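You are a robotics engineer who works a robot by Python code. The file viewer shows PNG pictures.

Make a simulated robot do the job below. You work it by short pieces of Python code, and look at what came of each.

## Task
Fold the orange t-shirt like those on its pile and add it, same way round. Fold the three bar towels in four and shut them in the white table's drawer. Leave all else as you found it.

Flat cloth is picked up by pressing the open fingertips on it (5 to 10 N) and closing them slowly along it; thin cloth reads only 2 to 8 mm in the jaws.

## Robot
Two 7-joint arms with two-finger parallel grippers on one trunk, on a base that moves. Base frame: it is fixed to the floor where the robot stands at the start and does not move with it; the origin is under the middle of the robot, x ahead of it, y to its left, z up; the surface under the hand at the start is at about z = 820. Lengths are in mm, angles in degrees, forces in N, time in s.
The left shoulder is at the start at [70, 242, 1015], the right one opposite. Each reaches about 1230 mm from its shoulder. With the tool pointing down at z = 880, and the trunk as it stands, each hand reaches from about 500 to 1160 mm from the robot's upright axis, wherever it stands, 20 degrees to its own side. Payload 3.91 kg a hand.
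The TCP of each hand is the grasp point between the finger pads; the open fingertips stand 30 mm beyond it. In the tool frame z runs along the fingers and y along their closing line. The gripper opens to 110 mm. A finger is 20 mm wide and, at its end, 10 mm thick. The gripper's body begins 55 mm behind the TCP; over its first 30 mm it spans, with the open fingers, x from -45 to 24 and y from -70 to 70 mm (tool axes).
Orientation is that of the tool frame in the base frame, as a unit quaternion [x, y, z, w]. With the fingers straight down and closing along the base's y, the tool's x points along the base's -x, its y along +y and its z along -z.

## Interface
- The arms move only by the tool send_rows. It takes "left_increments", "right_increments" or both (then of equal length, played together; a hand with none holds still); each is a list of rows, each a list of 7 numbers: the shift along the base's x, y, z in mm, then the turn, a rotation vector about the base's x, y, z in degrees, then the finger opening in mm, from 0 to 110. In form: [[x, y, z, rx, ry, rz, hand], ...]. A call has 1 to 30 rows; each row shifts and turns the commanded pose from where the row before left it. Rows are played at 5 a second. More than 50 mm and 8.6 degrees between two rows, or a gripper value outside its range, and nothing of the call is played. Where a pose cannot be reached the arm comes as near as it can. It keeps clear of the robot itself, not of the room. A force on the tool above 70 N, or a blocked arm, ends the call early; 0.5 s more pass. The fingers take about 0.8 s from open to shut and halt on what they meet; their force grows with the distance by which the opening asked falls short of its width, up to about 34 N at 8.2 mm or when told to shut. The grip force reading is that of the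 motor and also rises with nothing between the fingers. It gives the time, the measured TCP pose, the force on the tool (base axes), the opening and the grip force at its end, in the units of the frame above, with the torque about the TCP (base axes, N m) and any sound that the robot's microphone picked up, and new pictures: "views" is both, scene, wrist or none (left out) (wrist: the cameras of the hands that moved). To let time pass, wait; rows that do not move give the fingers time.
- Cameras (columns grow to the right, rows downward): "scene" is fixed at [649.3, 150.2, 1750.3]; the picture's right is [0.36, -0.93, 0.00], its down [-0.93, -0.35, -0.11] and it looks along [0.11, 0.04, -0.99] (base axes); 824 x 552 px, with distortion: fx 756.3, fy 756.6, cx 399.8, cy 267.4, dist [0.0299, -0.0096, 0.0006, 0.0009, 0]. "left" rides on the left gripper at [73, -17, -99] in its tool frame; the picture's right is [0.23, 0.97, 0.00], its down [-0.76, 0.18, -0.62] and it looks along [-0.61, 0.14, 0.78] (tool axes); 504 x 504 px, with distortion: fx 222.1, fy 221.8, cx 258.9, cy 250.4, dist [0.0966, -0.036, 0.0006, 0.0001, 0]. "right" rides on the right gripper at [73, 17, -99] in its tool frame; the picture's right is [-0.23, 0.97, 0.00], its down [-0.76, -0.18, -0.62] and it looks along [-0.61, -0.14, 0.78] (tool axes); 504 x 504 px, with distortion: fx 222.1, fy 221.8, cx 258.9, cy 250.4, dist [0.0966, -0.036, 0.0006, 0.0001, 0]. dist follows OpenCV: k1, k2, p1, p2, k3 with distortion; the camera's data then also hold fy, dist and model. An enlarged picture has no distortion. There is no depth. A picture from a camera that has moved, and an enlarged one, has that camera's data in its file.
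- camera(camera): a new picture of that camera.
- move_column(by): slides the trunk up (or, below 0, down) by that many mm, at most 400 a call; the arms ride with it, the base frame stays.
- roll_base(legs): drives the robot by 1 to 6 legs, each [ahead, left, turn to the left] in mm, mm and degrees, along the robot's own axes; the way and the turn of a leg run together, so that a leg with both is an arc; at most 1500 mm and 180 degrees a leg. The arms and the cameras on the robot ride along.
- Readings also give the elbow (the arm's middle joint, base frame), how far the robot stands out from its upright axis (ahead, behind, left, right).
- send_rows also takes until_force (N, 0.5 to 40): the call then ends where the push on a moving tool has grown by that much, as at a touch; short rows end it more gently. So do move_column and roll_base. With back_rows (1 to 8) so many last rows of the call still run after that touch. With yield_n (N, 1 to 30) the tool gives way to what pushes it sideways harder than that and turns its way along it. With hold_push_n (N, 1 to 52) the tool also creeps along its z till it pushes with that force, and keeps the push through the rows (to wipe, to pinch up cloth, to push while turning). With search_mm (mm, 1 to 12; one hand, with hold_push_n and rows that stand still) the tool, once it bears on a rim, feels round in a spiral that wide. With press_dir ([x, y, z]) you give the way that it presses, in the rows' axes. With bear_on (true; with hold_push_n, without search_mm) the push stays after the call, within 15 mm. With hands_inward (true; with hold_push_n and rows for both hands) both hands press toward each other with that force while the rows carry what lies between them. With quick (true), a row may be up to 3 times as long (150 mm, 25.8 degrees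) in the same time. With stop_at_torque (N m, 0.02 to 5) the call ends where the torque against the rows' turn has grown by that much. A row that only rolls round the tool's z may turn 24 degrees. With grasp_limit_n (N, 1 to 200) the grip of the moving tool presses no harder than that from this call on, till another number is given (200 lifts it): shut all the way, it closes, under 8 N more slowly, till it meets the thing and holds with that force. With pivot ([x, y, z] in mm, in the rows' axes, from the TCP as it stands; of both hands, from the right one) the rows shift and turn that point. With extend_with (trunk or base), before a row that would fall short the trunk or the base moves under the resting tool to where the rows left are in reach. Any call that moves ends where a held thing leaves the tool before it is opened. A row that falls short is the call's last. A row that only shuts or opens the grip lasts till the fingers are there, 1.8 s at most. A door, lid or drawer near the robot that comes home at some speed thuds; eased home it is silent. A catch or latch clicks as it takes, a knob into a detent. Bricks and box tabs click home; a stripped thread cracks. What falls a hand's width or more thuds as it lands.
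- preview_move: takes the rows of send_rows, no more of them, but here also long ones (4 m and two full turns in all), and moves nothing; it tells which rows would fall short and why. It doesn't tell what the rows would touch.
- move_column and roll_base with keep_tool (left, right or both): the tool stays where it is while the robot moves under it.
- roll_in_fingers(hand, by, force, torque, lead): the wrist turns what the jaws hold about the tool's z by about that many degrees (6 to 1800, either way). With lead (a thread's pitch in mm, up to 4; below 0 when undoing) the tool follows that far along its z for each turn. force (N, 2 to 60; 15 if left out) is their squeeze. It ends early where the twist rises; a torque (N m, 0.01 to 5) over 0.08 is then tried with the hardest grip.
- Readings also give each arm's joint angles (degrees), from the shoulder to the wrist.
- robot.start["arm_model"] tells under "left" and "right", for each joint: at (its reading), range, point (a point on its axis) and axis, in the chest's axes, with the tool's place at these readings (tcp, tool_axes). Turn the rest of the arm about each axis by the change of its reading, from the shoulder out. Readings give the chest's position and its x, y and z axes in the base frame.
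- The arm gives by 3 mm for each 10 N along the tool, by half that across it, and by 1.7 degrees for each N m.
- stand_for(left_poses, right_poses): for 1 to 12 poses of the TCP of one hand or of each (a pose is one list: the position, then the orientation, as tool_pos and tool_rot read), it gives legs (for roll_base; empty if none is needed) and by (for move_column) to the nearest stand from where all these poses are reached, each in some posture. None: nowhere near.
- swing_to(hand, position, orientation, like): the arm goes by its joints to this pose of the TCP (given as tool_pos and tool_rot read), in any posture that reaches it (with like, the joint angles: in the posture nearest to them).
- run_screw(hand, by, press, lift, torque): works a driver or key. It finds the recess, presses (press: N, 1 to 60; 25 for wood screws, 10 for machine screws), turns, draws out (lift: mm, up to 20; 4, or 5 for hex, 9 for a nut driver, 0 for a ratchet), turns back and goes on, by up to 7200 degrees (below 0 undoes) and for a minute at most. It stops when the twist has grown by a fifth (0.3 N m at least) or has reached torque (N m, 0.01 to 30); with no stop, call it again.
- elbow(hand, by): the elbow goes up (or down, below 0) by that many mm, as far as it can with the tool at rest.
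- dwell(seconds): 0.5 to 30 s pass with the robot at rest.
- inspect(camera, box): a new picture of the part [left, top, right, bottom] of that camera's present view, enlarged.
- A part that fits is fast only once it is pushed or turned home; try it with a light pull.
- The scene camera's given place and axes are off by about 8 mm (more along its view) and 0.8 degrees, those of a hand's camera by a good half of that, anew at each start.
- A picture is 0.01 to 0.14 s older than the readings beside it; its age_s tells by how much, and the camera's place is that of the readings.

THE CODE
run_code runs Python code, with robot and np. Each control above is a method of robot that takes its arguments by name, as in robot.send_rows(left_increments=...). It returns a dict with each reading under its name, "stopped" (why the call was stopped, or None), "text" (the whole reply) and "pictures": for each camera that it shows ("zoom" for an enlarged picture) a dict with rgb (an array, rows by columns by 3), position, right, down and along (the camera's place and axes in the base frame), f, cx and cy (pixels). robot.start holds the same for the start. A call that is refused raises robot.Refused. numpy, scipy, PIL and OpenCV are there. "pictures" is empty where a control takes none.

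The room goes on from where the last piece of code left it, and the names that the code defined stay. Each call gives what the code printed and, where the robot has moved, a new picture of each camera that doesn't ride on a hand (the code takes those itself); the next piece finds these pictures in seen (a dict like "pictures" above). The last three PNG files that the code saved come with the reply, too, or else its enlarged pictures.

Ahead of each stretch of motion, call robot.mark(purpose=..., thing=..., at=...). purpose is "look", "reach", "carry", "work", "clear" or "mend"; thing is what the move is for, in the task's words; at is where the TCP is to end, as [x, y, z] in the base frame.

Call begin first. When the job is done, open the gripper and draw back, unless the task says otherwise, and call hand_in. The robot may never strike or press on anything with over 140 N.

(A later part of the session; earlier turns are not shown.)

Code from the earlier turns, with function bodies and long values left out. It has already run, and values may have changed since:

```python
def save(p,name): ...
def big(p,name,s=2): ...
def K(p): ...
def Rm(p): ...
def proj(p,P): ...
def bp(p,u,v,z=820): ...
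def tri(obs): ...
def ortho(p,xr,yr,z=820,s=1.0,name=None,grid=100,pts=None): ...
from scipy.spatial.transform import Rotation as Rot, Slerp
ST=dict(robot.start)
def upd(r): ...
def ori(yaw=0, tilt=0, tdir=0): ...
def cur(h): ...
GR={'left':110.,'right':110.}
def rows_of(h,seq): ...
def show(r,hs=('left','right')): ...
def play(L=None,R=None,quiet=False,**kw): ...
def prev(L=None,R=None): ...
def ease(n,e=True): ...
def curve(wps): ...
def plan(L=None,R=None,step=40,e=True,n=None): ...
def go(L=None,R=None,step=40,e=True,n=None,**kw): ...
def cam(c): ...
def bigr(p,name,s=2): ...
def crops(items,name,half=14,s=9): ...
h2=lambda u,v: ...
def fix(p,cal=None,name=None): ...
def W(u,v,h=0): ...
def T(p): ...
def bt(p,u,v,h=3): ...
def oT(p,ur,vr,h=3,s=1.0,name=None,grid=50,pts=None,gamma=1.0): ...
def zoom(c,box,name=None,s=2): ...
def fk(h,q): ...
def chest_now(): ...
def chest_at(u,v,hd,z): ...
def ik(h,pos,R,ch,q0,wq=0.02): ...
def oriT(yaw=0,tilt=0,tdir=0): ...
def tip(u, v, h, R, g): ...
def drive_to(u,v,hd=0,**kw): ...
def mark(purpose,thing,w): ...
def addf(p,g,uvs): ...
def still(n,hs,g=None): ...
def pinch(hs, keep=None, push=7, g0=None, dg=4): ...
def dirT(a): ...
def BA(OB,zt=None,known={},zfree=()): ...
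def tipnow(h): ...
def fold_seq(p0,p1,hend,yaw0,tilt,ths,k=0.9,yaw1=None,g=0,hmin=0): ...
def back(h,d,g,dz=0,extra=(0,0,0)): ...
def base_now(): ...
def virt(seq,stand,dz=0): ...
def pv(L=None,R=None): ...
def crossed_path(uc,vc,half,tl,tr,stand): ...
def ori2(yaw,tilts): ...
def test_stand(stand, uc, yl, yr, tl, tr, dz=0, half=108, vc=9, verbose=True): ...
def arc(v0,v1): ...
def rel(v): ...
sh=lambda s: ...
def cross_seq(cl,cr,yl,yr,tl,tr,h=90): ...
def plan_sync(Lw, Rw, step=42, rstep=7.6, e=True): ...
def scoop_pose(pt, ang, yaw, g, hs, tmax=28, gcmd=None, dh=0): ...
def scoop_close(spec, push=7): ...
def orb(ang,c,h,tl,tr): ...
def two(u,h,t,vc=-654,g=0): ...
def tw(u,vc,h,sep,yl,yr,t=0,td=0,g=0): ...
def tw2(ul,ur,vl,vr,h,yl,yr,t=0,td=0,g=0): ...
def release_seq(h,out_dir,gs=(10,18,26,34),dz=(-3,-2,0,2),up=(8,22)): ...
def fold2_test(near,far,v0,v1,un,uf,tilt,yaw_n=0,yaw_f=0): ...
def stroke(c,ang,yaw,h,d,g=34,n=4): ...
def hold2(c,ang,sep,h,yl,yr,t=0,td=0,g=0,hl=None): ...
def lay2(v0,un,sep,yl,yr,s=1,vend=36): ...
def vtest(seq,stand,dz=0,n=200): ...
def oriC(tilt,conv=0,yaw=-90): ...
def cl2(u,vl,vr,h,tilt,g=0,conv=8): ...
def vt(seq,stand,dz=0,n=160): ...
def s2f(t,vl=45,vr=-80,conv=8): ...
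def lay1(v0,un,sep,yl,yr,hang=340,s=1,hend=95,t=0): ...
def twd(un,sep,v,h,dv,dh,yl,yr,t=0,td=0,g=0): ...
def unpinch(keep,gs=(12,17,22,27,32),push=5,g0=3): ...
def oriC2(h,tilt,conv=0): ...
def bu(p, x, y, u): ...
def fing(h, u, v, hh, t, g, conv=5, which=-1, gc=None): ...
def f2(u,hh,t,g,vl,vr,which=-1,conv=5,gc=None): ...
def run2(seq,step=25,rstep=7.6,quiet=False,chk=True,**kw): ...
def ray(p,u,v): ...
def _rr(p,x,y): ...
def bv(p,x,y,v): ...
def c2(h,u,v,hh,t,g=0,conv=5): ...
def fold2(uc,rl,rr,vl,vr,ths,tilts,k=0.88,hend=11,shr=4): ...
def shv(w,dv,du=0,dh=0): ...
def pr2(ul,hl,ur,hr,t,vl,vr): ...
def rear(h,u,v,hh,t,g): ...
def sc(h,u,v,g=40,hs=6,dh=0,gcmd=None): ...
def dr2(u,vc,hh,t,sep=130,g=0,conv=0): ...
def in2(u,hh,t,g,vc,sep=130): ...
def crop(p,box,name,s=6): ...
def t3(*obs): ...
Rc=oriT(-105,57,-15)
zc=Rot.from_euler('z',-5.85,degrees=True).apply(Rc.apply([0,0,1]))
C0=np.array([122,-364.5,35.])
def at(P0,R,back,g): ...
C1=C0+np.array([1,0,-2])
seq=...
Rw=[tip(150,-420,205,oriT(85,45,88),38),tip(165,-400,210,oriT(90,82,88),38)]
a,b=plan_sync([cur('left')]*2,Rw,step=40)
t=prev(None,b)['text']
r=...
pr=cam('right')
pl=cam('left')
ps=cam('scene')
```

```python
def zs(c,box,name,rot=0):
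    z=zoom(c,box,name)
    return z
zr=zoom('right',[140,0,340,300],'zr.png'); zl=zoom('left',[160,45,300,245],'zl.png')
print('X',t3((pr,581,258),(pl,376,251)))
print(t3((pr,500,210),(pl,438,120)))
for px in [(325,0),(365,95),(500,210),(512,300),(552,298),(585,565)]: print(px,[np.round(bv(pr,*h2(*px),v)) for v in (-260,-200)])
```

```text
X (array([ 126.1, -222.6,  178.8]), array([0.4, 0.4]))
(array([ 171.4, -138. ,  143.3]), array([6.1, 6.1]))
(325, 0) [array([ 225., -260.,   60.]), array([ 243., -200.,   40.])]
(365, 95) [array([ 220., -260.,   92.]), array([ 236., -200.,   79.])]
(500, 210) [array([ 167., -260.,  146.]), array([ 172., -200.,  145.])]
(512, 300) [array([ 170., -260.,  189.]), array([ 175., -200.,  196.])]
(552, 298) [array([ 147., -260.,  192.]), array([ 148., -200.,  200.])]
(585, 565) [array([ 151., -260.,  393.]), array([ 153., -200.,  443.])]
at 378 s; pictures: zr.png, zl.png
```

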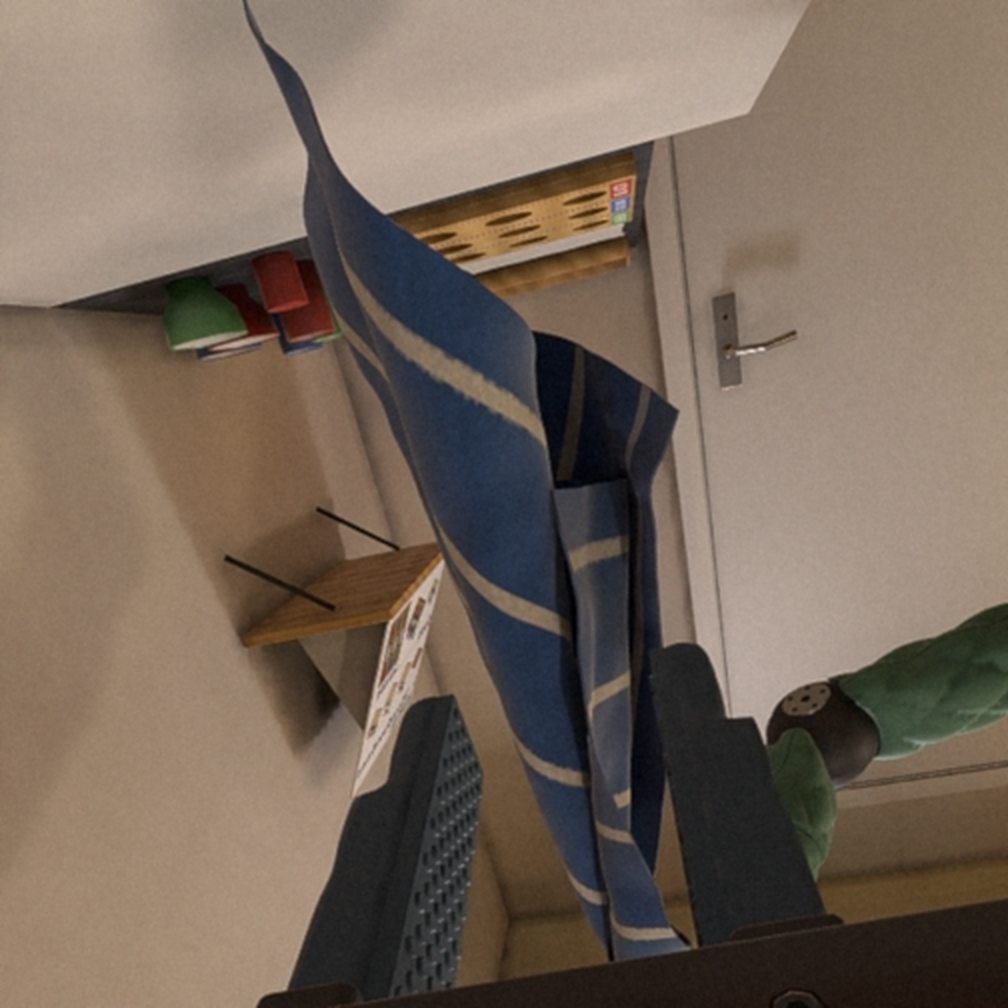

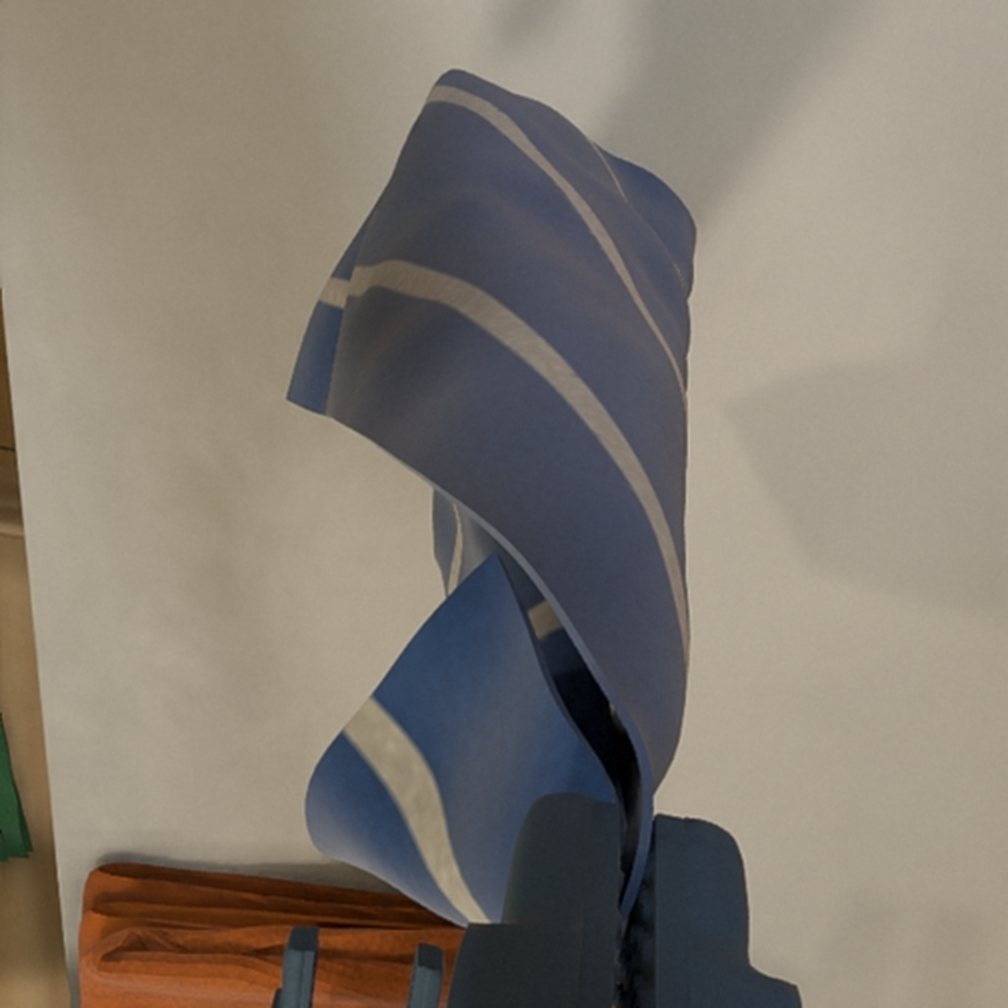

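```python
zr=zoom('right',[235,90,325,200],'zr.png'); zl=zoom('left',[175,50,275,170],'zl.png')
```

```text
at 378 s; pictures: zr.png, zl.png
```

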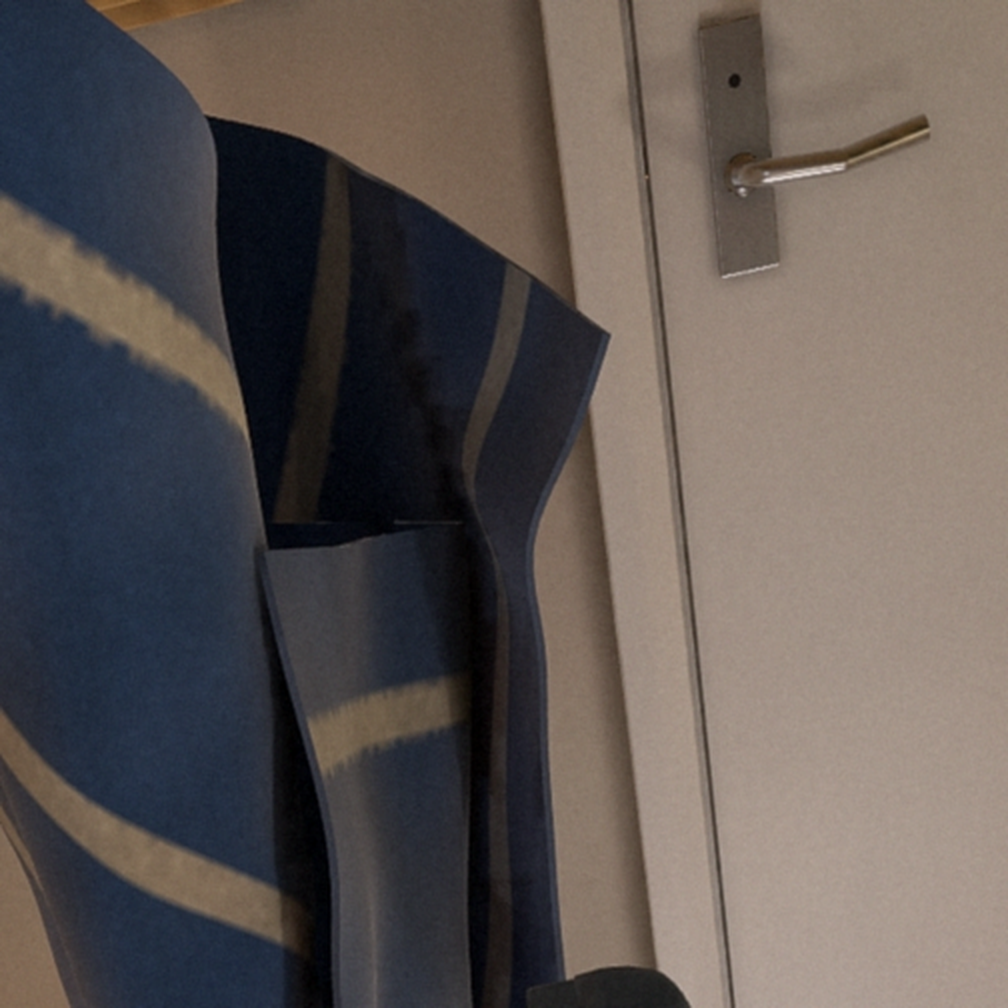

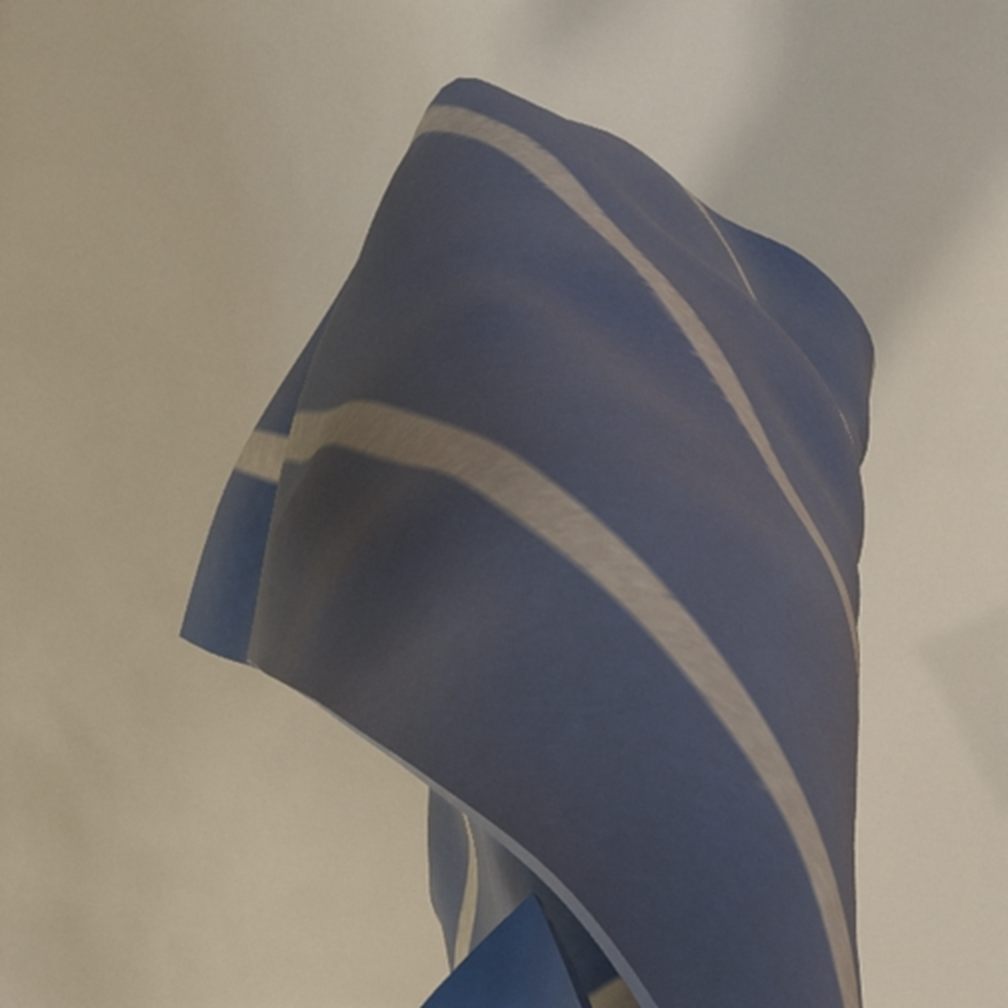

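```python
Bc,e=t3((zr,610,335),(zl,180,635)); print('B',Bc,e)
S1,e=t3((zr,518,267),(zl,244,450)); print('stripe end',S1,e)
K1,e=t3((zr,533,535),(zl,250,660)); print('kink',K1,e)
S2,e=t3((zr,338,158),(zl,420,130)); print('stripe2',S2,e)
e1=(S1-Bc)/np.linalg.norm(S1-Bc); e2=(K1-Bc)/np.linalg.norm(K1-Bc); print(e1,e2,np.linalg.norm(S1-Bc),np.linalg.norm(K1-Bc),np.degrees(np.arccos(e1@e2)))
n=np.cross(e1,e2); n/=np.linalg.norm(n); print('n',n)
for y in (600,700,800,900):
    a,dv=_rr(zr,*h2(545+(y-600)*0.04,y)); print(y,np.round(bv(zr,*h2(545+(y-600)*0.04,y),-222)))
print('E',[np.round(bv(zr,*h2(463,522),v)) for v in (-240,-220,-200)])
```

```text
B [ 125.2 -224.6  177.6] [0.1 0.1]
stripe end [ 134.7 -195.   169. ] [0.2 0.2]
kink [ 138.5 -221.1  200.1] [0.3 0.3]
stripe2 [ 159.6 -145.1  150.9] [0.2 0.2]
[ 0.3  0.9 -0.3] [0.5 0.1 0.9] 32.25476708953266 26.37024838715024 87.543905624844
n [ 0.8 -0.4 -0.4]
600 [ 138. -222.  209.]
700 [ 139. -222.  222.]
800 [ 140. -222.  236.]
900 [ 142. -222.  251.]
E [array([ 147., -240.,  194.]), array([ 147., -220.,  197.]), array([ 148., -200.,  200.])]
at 378 s; pictures: none, as the robot has not moved
```

```python
RT=Rot.from_euler('z',5.85,degrees=True)
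def oriV(z,y):
    z=np.array(z,float); z/=np.linalg.norm(z); y=np.array(y,float); y-=z*(y@z); y/=np.linalg.norm(y)
    return RT*Rot.from_matrix(np.array([np.cross(y,z),y,z]).T)
e2o=e2-e1*(e1@e2); e2o/=np.linalg.norm(e2o)
ph=np.radians(38); zt=e1*np.cos(ph)+e2o*np.sin(ph); Rb=oriV(zt,-n); Pb=Bc+19*e1+16*e2o
print(np.round(zt,2),np.round(Pb),np.round(RT.inv().apply(Rb.as_matrix().T),2))
Rw=[at(Pb,Rb,110,30),at(Pb,Rb,45,28)]
a,b=plan_sync([cur('left')]*3,Rw+[at(Pb,Rb,0,26)],step=30); t=prev(None,b)['text']
if 'every row' in t:
    a,b=plan_sync([cur('left')]*2,Rw,step=30); mark('reach','blue bar towel',at(Pb,Rb,0,0)); r=play(None,b)
    zr=zoom('right',[150,70,370,300],'zr.png'); zl=zoom('left',[150,50,290,220],'zl.png')
```

```text
[0.5 0.8 0.3] [ 139. -206.  186.] [[-0.2  0.5 -0.8]
 [-0.8  0.4  0.4]
 [ 0.5  0.8  0.3]]
PREVIEW every row is in reach
t 379.7 stopped stopped in row 9 (right hand): the arm was blocked; the commanded pose is now the measured one
  right [586.0, -140.8, 964.8] F [0.3, 0.2, -0.5] open 29.2 gf 0.0 J [0.0, 43.2, -6.5, 115.1, 146.1, -34.6, -67.5] elb [51.0, -506.0, 821.0]
  >> right joints allow a turn about the tool's z of: [250.0, -130.0] | the right forearm leant on something, up to 29 N | stops so far: 1 | stopped in row 9 (right hand): the arm was blocked; the commanded pose is now the measured one
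at 380 s; pictures: scene, zr.png, zl.png
```

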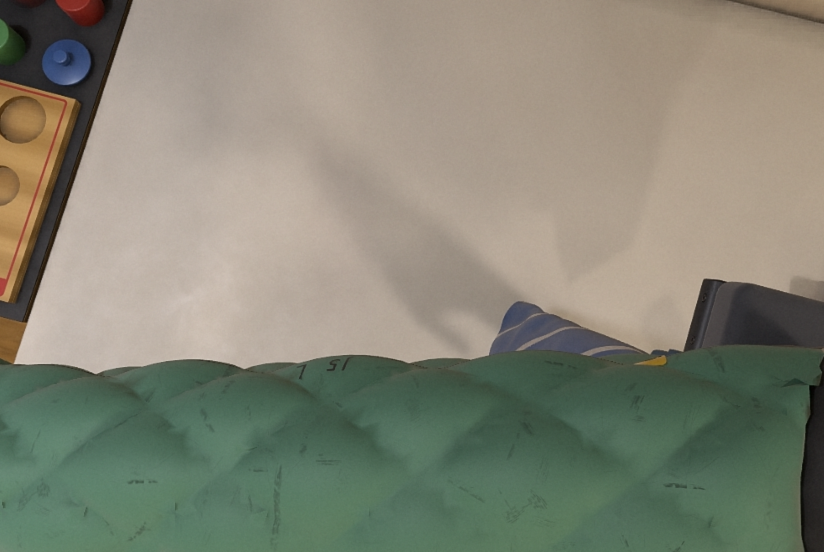

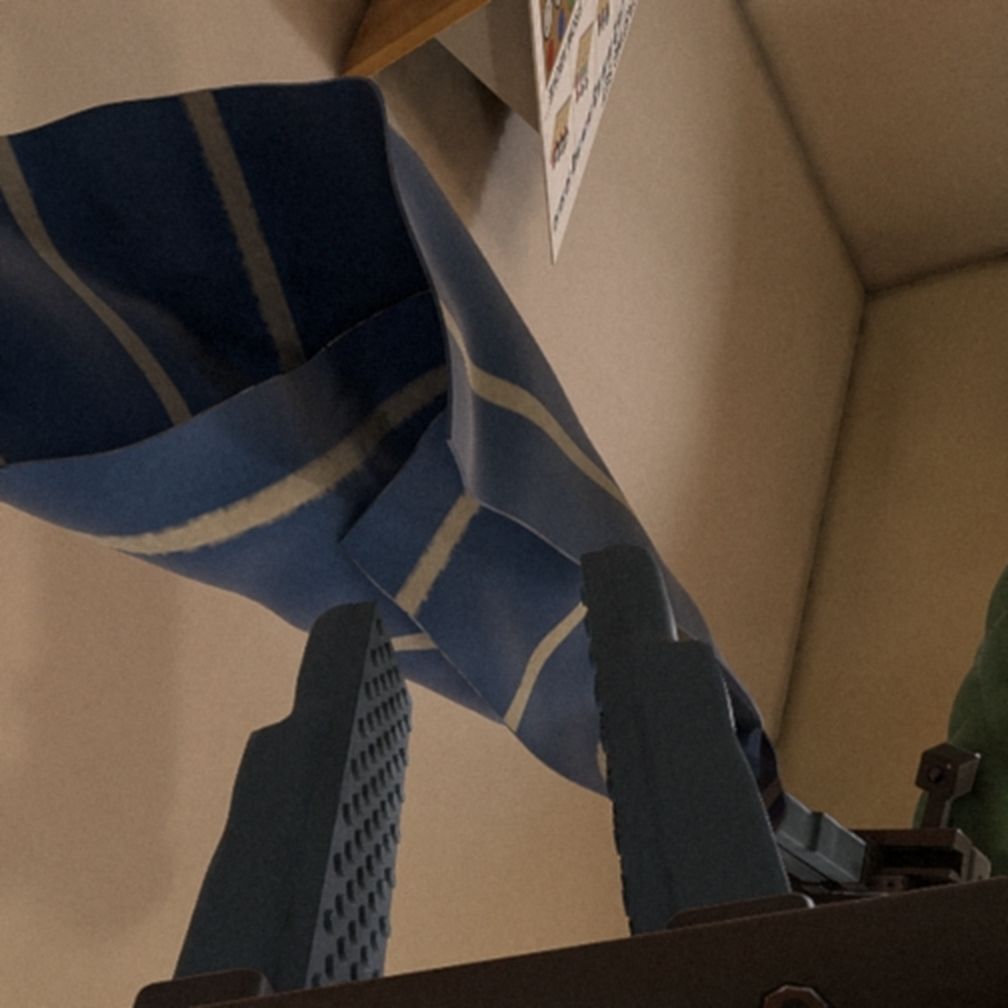

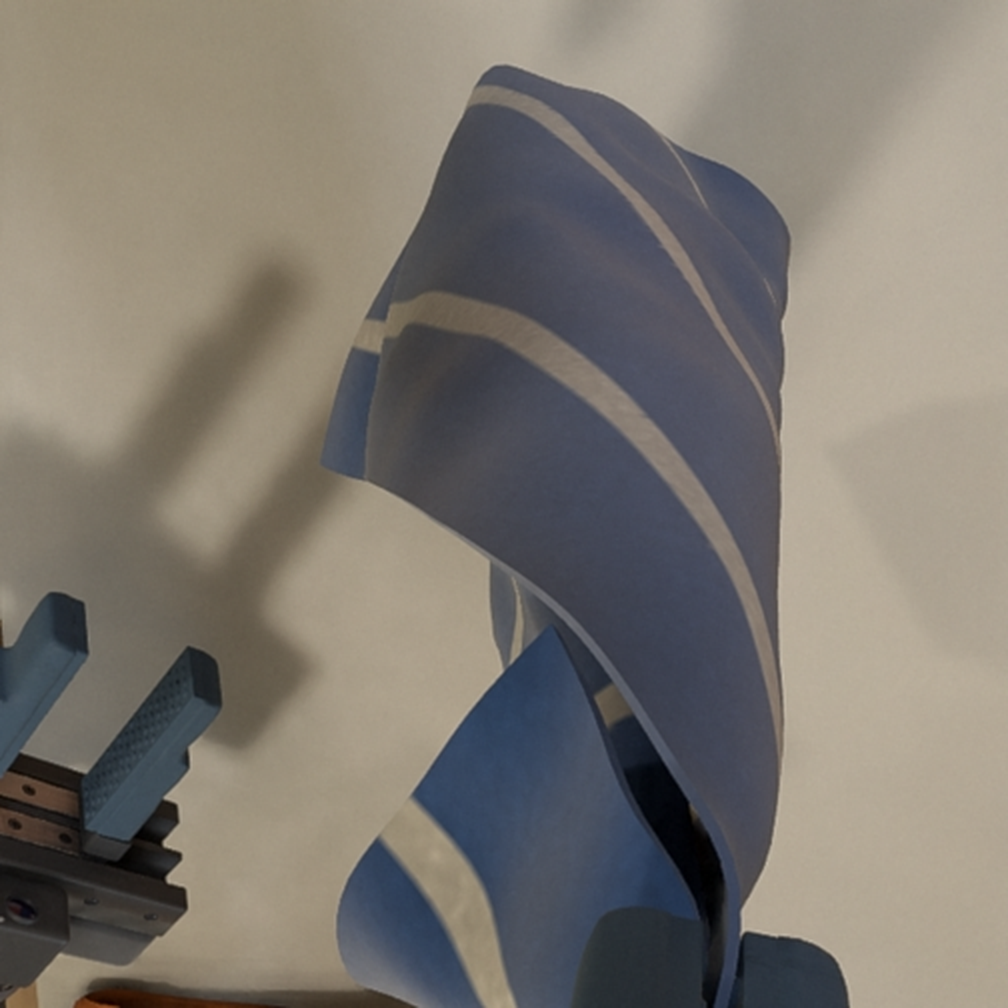

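```python
print(r['text'])
ch=chest_at(*base_now(),ST['chest position'][2])
q=np.array(ST['right_joint angles'],float); w=cur('right')
out=ik('right',w[0],w[1],ch,q); pts=np.array([T(p) for p in out[2]]); print(np.round(out[0]),out[1]); print(np.round(pts))
E_,W_=pts[3],pts[5]
for f in np.linspace(0,1,11): print(np.round(E_+(W_-E_)*f),end=' ')
```

```text
clock: 379.7
left_tool_pos: [694.6, -12.7, 1319.6]
left_tool_rot: [0.67, 0.739, 0.055, 0.05]
left_force: [0.2, -0.5, -0.3]
left_torque: [0.07, -0.02, 0.0]
left_opening: 2.3
left_grasp_force: 34.1
left_joint angles: [106.3, 7.0, -79.6, 77.5, 94.8, -102.3, -18.4]
left_elbow: [441.0, 420.0, 1376.0]
right_tool_pos: [586.0, -140.8, 964.8]
right_tool_rot: [-0.197, 0.556, 0.56, 0.582]
right_force: [0.3, 0.2, -0.5]
right_torque: [0.04, -0.04, 0.02]
right_opening: 29.2
right_grasp_force: 0.0
right_joint angles: [0.0, 43.2, -6.5, 115.1, 146.1, -34.6, -67.5]
right_elbow: [51.0, -506.0, 821.0]
right joints allow a turn about the tool's z of: [250.0, -130.0]
the right forearm leant on something, up to 29 N
trunk travel left (down, up): [-663.0, 277.0]
robot x, y, heading: [-114.4, 89.5, 5.8]
stands out: [840.0, 270.0, 350.0, 710.0]
chest position: [-106.0, 86.7, 1216.6]
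chest axes: [[0.995, 0.0998, -0.0083], [-0.0998, 0.995, 0.0034], [0.0086, -0.0026, 1.0]]
stops so far: 1
stopped in row 9 (right hand): the arm was blocked; the commanded pose is now the measured one
[ -0.  43.  -7. 114. 146. -35. -68.] 0.00019914356990963558
[[-539. -173.  398.]
 [-539. -259.  397.]
 [-538. -370.  279.]
 [-500. -625.   -1.]
 [-340. -590.    9.]
 [ -32. -470.   87.]
 [  -4. -426.  104.]]
[-500. -625.   -1.] [-453. -609.    8.] [-407. -594.   16.] [-360. -578.   25.] [-313. -563.   34.] [-266. -547.   43.] [-220. -532.   52.] [-173. -516.   60.] [-126. -501.   69.] [ -79. -485.   78.] [ -32. -470.   87.]
at 380 s; pictures: none, as the robot has not moved
```

```python
up=np.array([0,0,130.])
wl=cur('left'); wr=cur('right')
seq=[((wl[0]+up*0.6,wl[1],0),(wr[0]+up*0.6,wr[1],28)),((wl[0]+up,wl[1],0),at(Pb+up,Rb,50,28))]
mark('mend','blue bar towel',at(Pb+up,Rb,0,0))
r=run2(seq,step=26)
r=robot.dwell(seconds=0.5); upd(r)
zr=zoom('right',[150,70,370,300],'zr.png'); zl=zoom('left',[150,50,290,220],'zl.png')
```

```text
t 382.8 stopped None
  left [694.8, -11.7, 1449.8] F [0.4, -0.4, -0.8] open 2.3 gf 34.6 J [117.9, 4.4, -83.1, 66.9, 104.6, -104.4, -24.4] elb [403.0, 390.0, 1476.0]
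  right [612.2, -89.6, 1110.9] F [0.0, 0.1, -0.3] open 29.2 gf 0.1 J [15.1, 48.3, -13.9, 121.9, 134.9, -19.7, -45.0] elb [147.0, -528.0, 874.0]
  >> left joints allow a turn about the tool's z of: [140.0, -220.0] | right joints allow a turn about the tool's z of: [240.0, -150.0] | the right forearm leant on something, up to 7 N | stops so far: 1
at 383 s; pictures: scene, zr.png, zl.png
```

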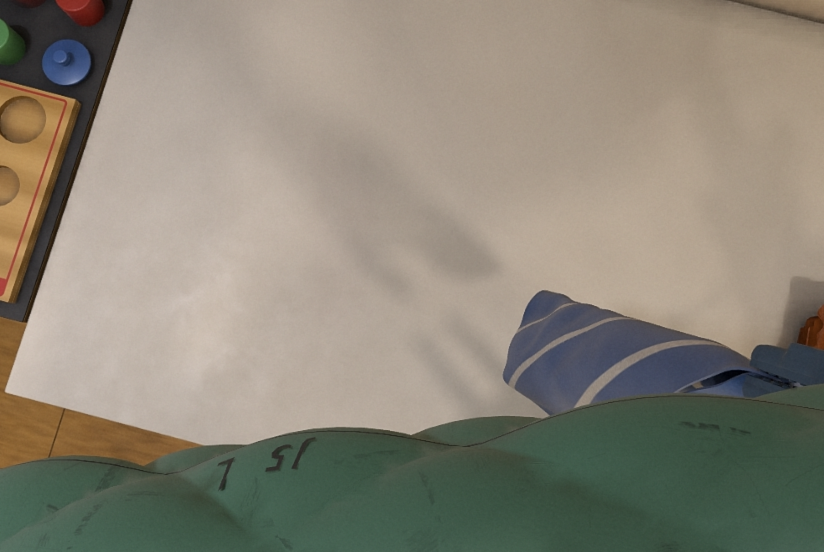

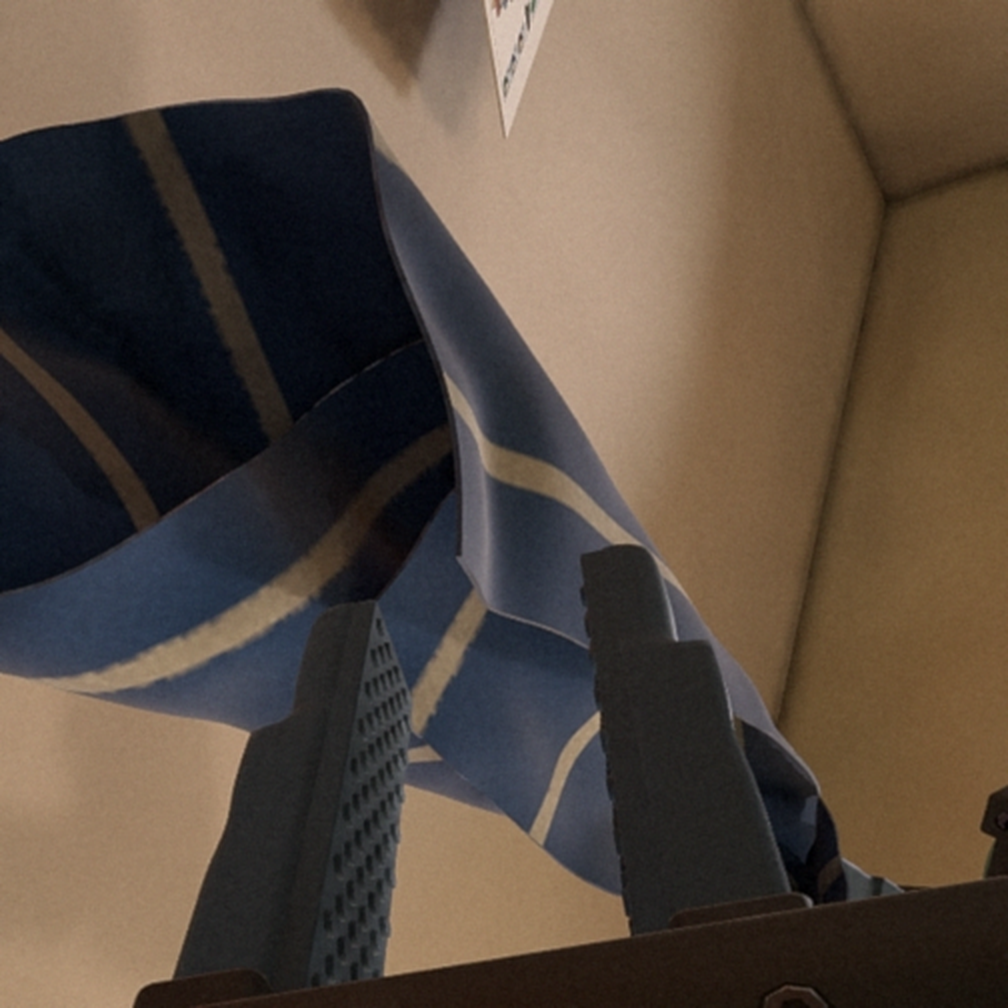

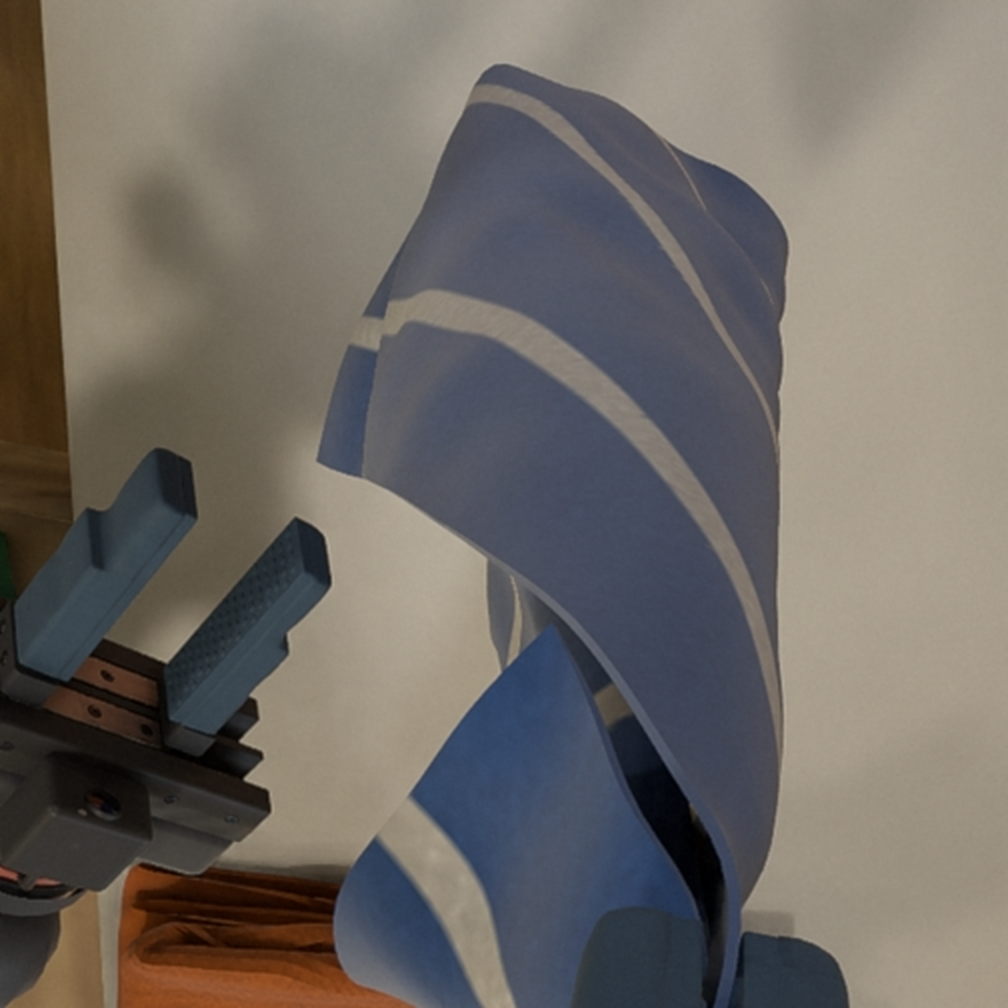

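```python
B2,e=t3((zr,458,557),(zl,318,460)); print(B2,e,B2-(Bc+up))
print(t3((zr,445,377),(zl,355,330)),t3((zr,488,610),(zl,362,477)))
Pb2=B2+20*e1+16*e2o
mark('reach','blue bar towel',at(Pb2,Rb,0,0))
a,b=plan_sync([cur('left')]*2,[at(Pb2,Rb,22,26),at(Pb2,Rb,0,24)],step=14); r=play(None,b,quiet=True)
zr0=zoom('right',[150,70,370,300],'zr0.png')
r=robot.send_rows(right_increments=[[0,0,0,0,0,0,14],[0,0,0,0,0,0,0],[0,0,0,0,0,0,0]]); upd(r); GR['right']=0; show(r)
zr=zoom('right',[150,70,370,300],'zr.png'); zl=zoom('left',[150,50,290,220],'zl.png')
```

```text
[ 128.4 -228.8  307. ] [0.7 0.7] [ 3.2 -4.2 -0.6]
(array([ 135.3, -198.4,  297.5]), array([0.1, 0.1])) (array([ 140.8, -225.6,  329.3]), array([0.9, 0.9]))
t 386.3 stopped None
  left [694.6, -11.9, 1449.9] F [0.3, -0.2, -0.8] open 2.3 gf 34.2 J [117.9, 4.4, -83.1, 67.0, 104.6, -104.4, -24.4] elb [403.0, 390.0, 1476.0]
  right [639.3, -50.7, 1124.9] F [0.0, 0.1, -0.4] open 2.0 gf 34.0 J [22.6, 46.5, -20.8, 119.6, 131.4, -16.5, -41.8] elb [193.0, -508.0, 879.0]
  >> right joints allow a turn about the tool's z of: [240.0, -150.0] | stops so far: 1
at 387 s; pictures: scene, zr0.png, zr.png, zl.png
```

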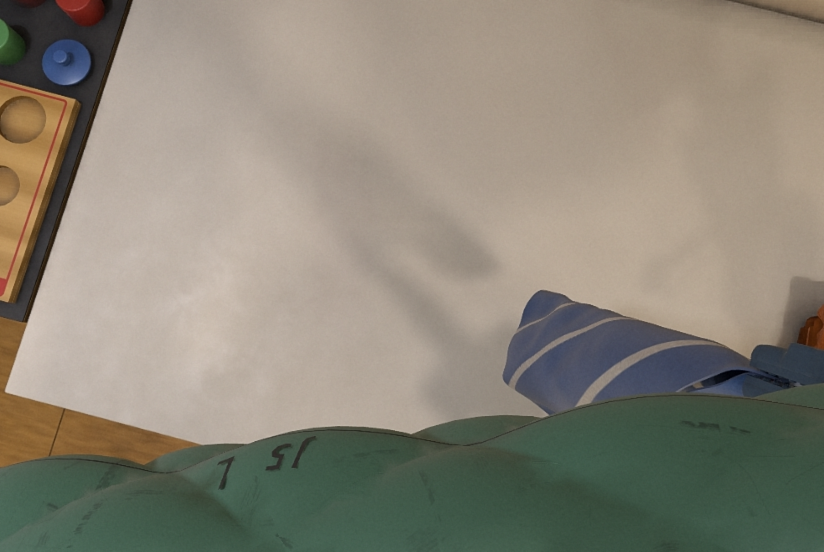

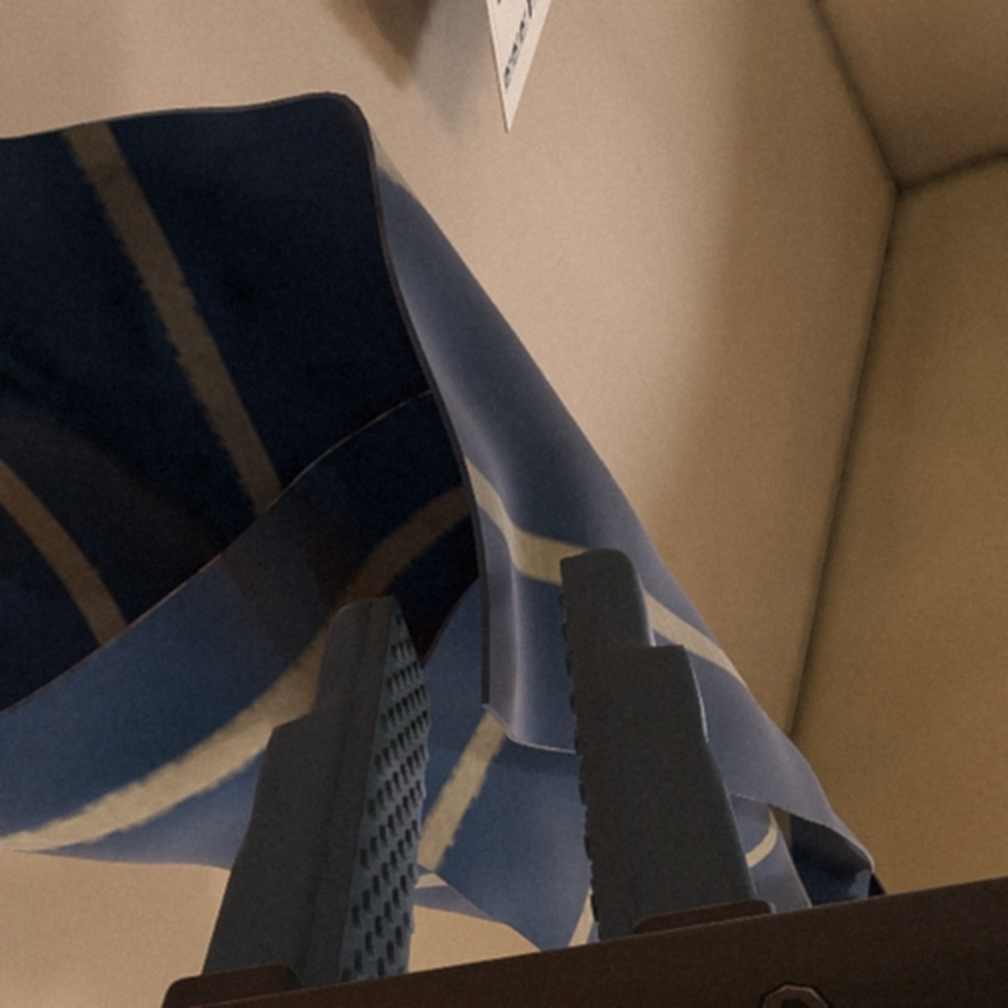

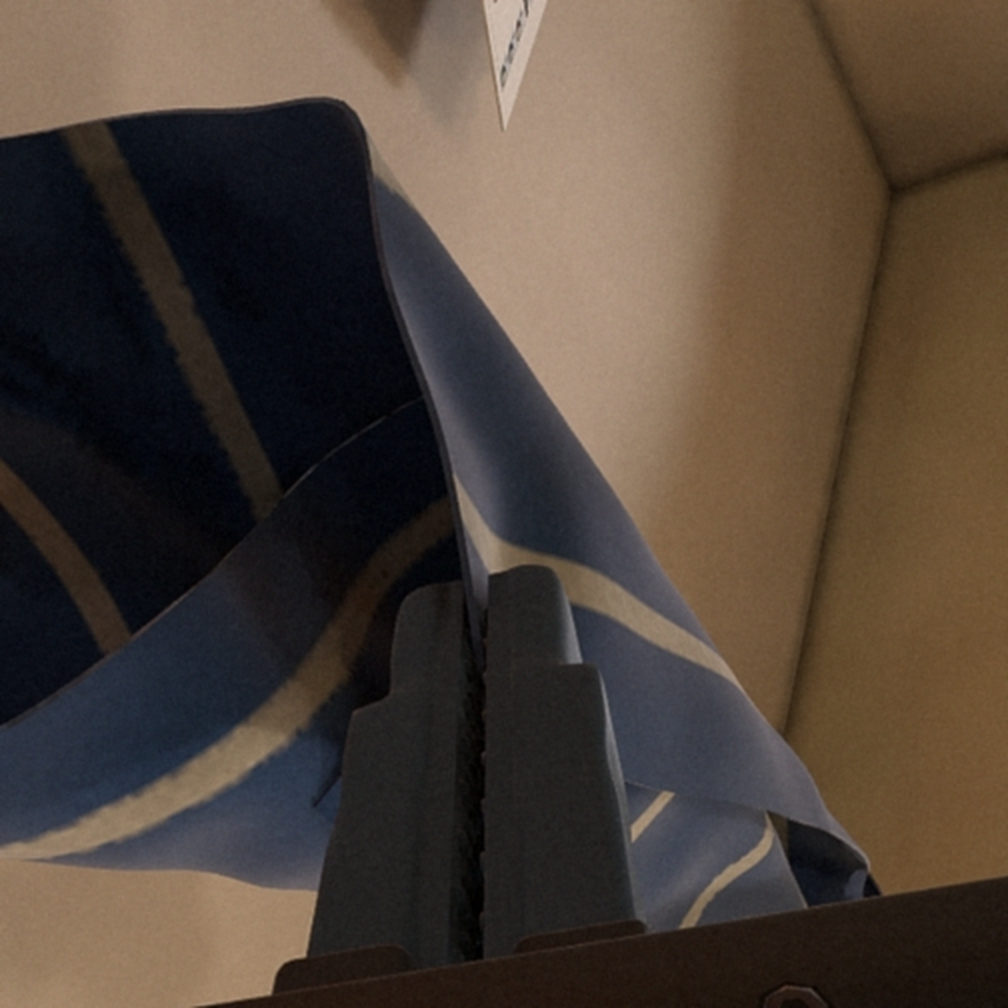

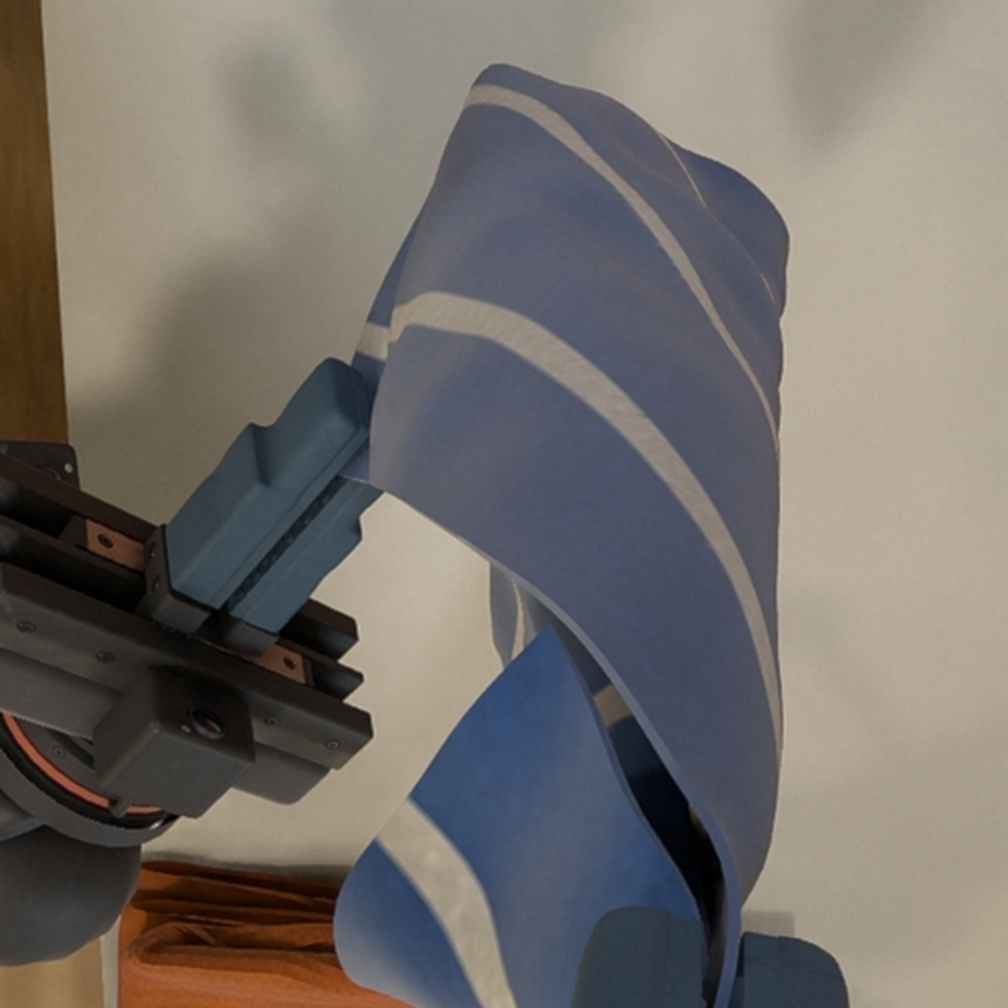

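```python
Rr1=oriT(90,38,90)
from scipy.spatial.transform import Slerp
def sl(Ra,Rb_,f): return Slerp([0,1],Rot.concatenate([Ra,Rb_]))([f])[0]
seq=[(tip(225,-90,565,oriT(-90,14,-70),0),tip(200,-195,335,sl(Rb,Rr1,0.35),0)),
     (tip(295,50,470,oriT(-90,24,-85),0),tip(285,-165,345,sl(Rb,Rr1,0.7),0)),
     (tip(385,138,350,oriT(-90,30,-90),0),tip(385,-135,345,Rr1,0))]
mark('work','blue bar towel',seq[-1][1])
r=run2(seq,step=36)
ps=cam('scene'); pr=cam('right'); pl=cam('left'); big(ps,'s.png'); big(pr,'r.png'); big(pl,'l.png')
```

```text
t 391.1 stopped None
  left [856.7, 358.2, 1196.4] F [-0.2, -0.4, -0.3] open 2.3 gf 33.9 J [92.5, 31.3, -75.7, 64.2, 109.5, -87.4, -54.8] elb [382.0, 635.0, 1248.0]
  right [887.6, 54.7, 1188.7] F [0.5, 0.3, -0.3] open 2.0 gf 33.5 J [84.0, 28.5, -61.3, 65.0, 104.2, -87.9, -52.8] elb [488.0, -324.0, 1185.0]
  >> left joints allow a turn about the tool's z of: [110.0, -250.0] | right joints allow a turn about the tool's z of: [230.0, -110.0] | stops so far: 1
at 393 s; pictures: scene, s.png, r.png, l.png
```

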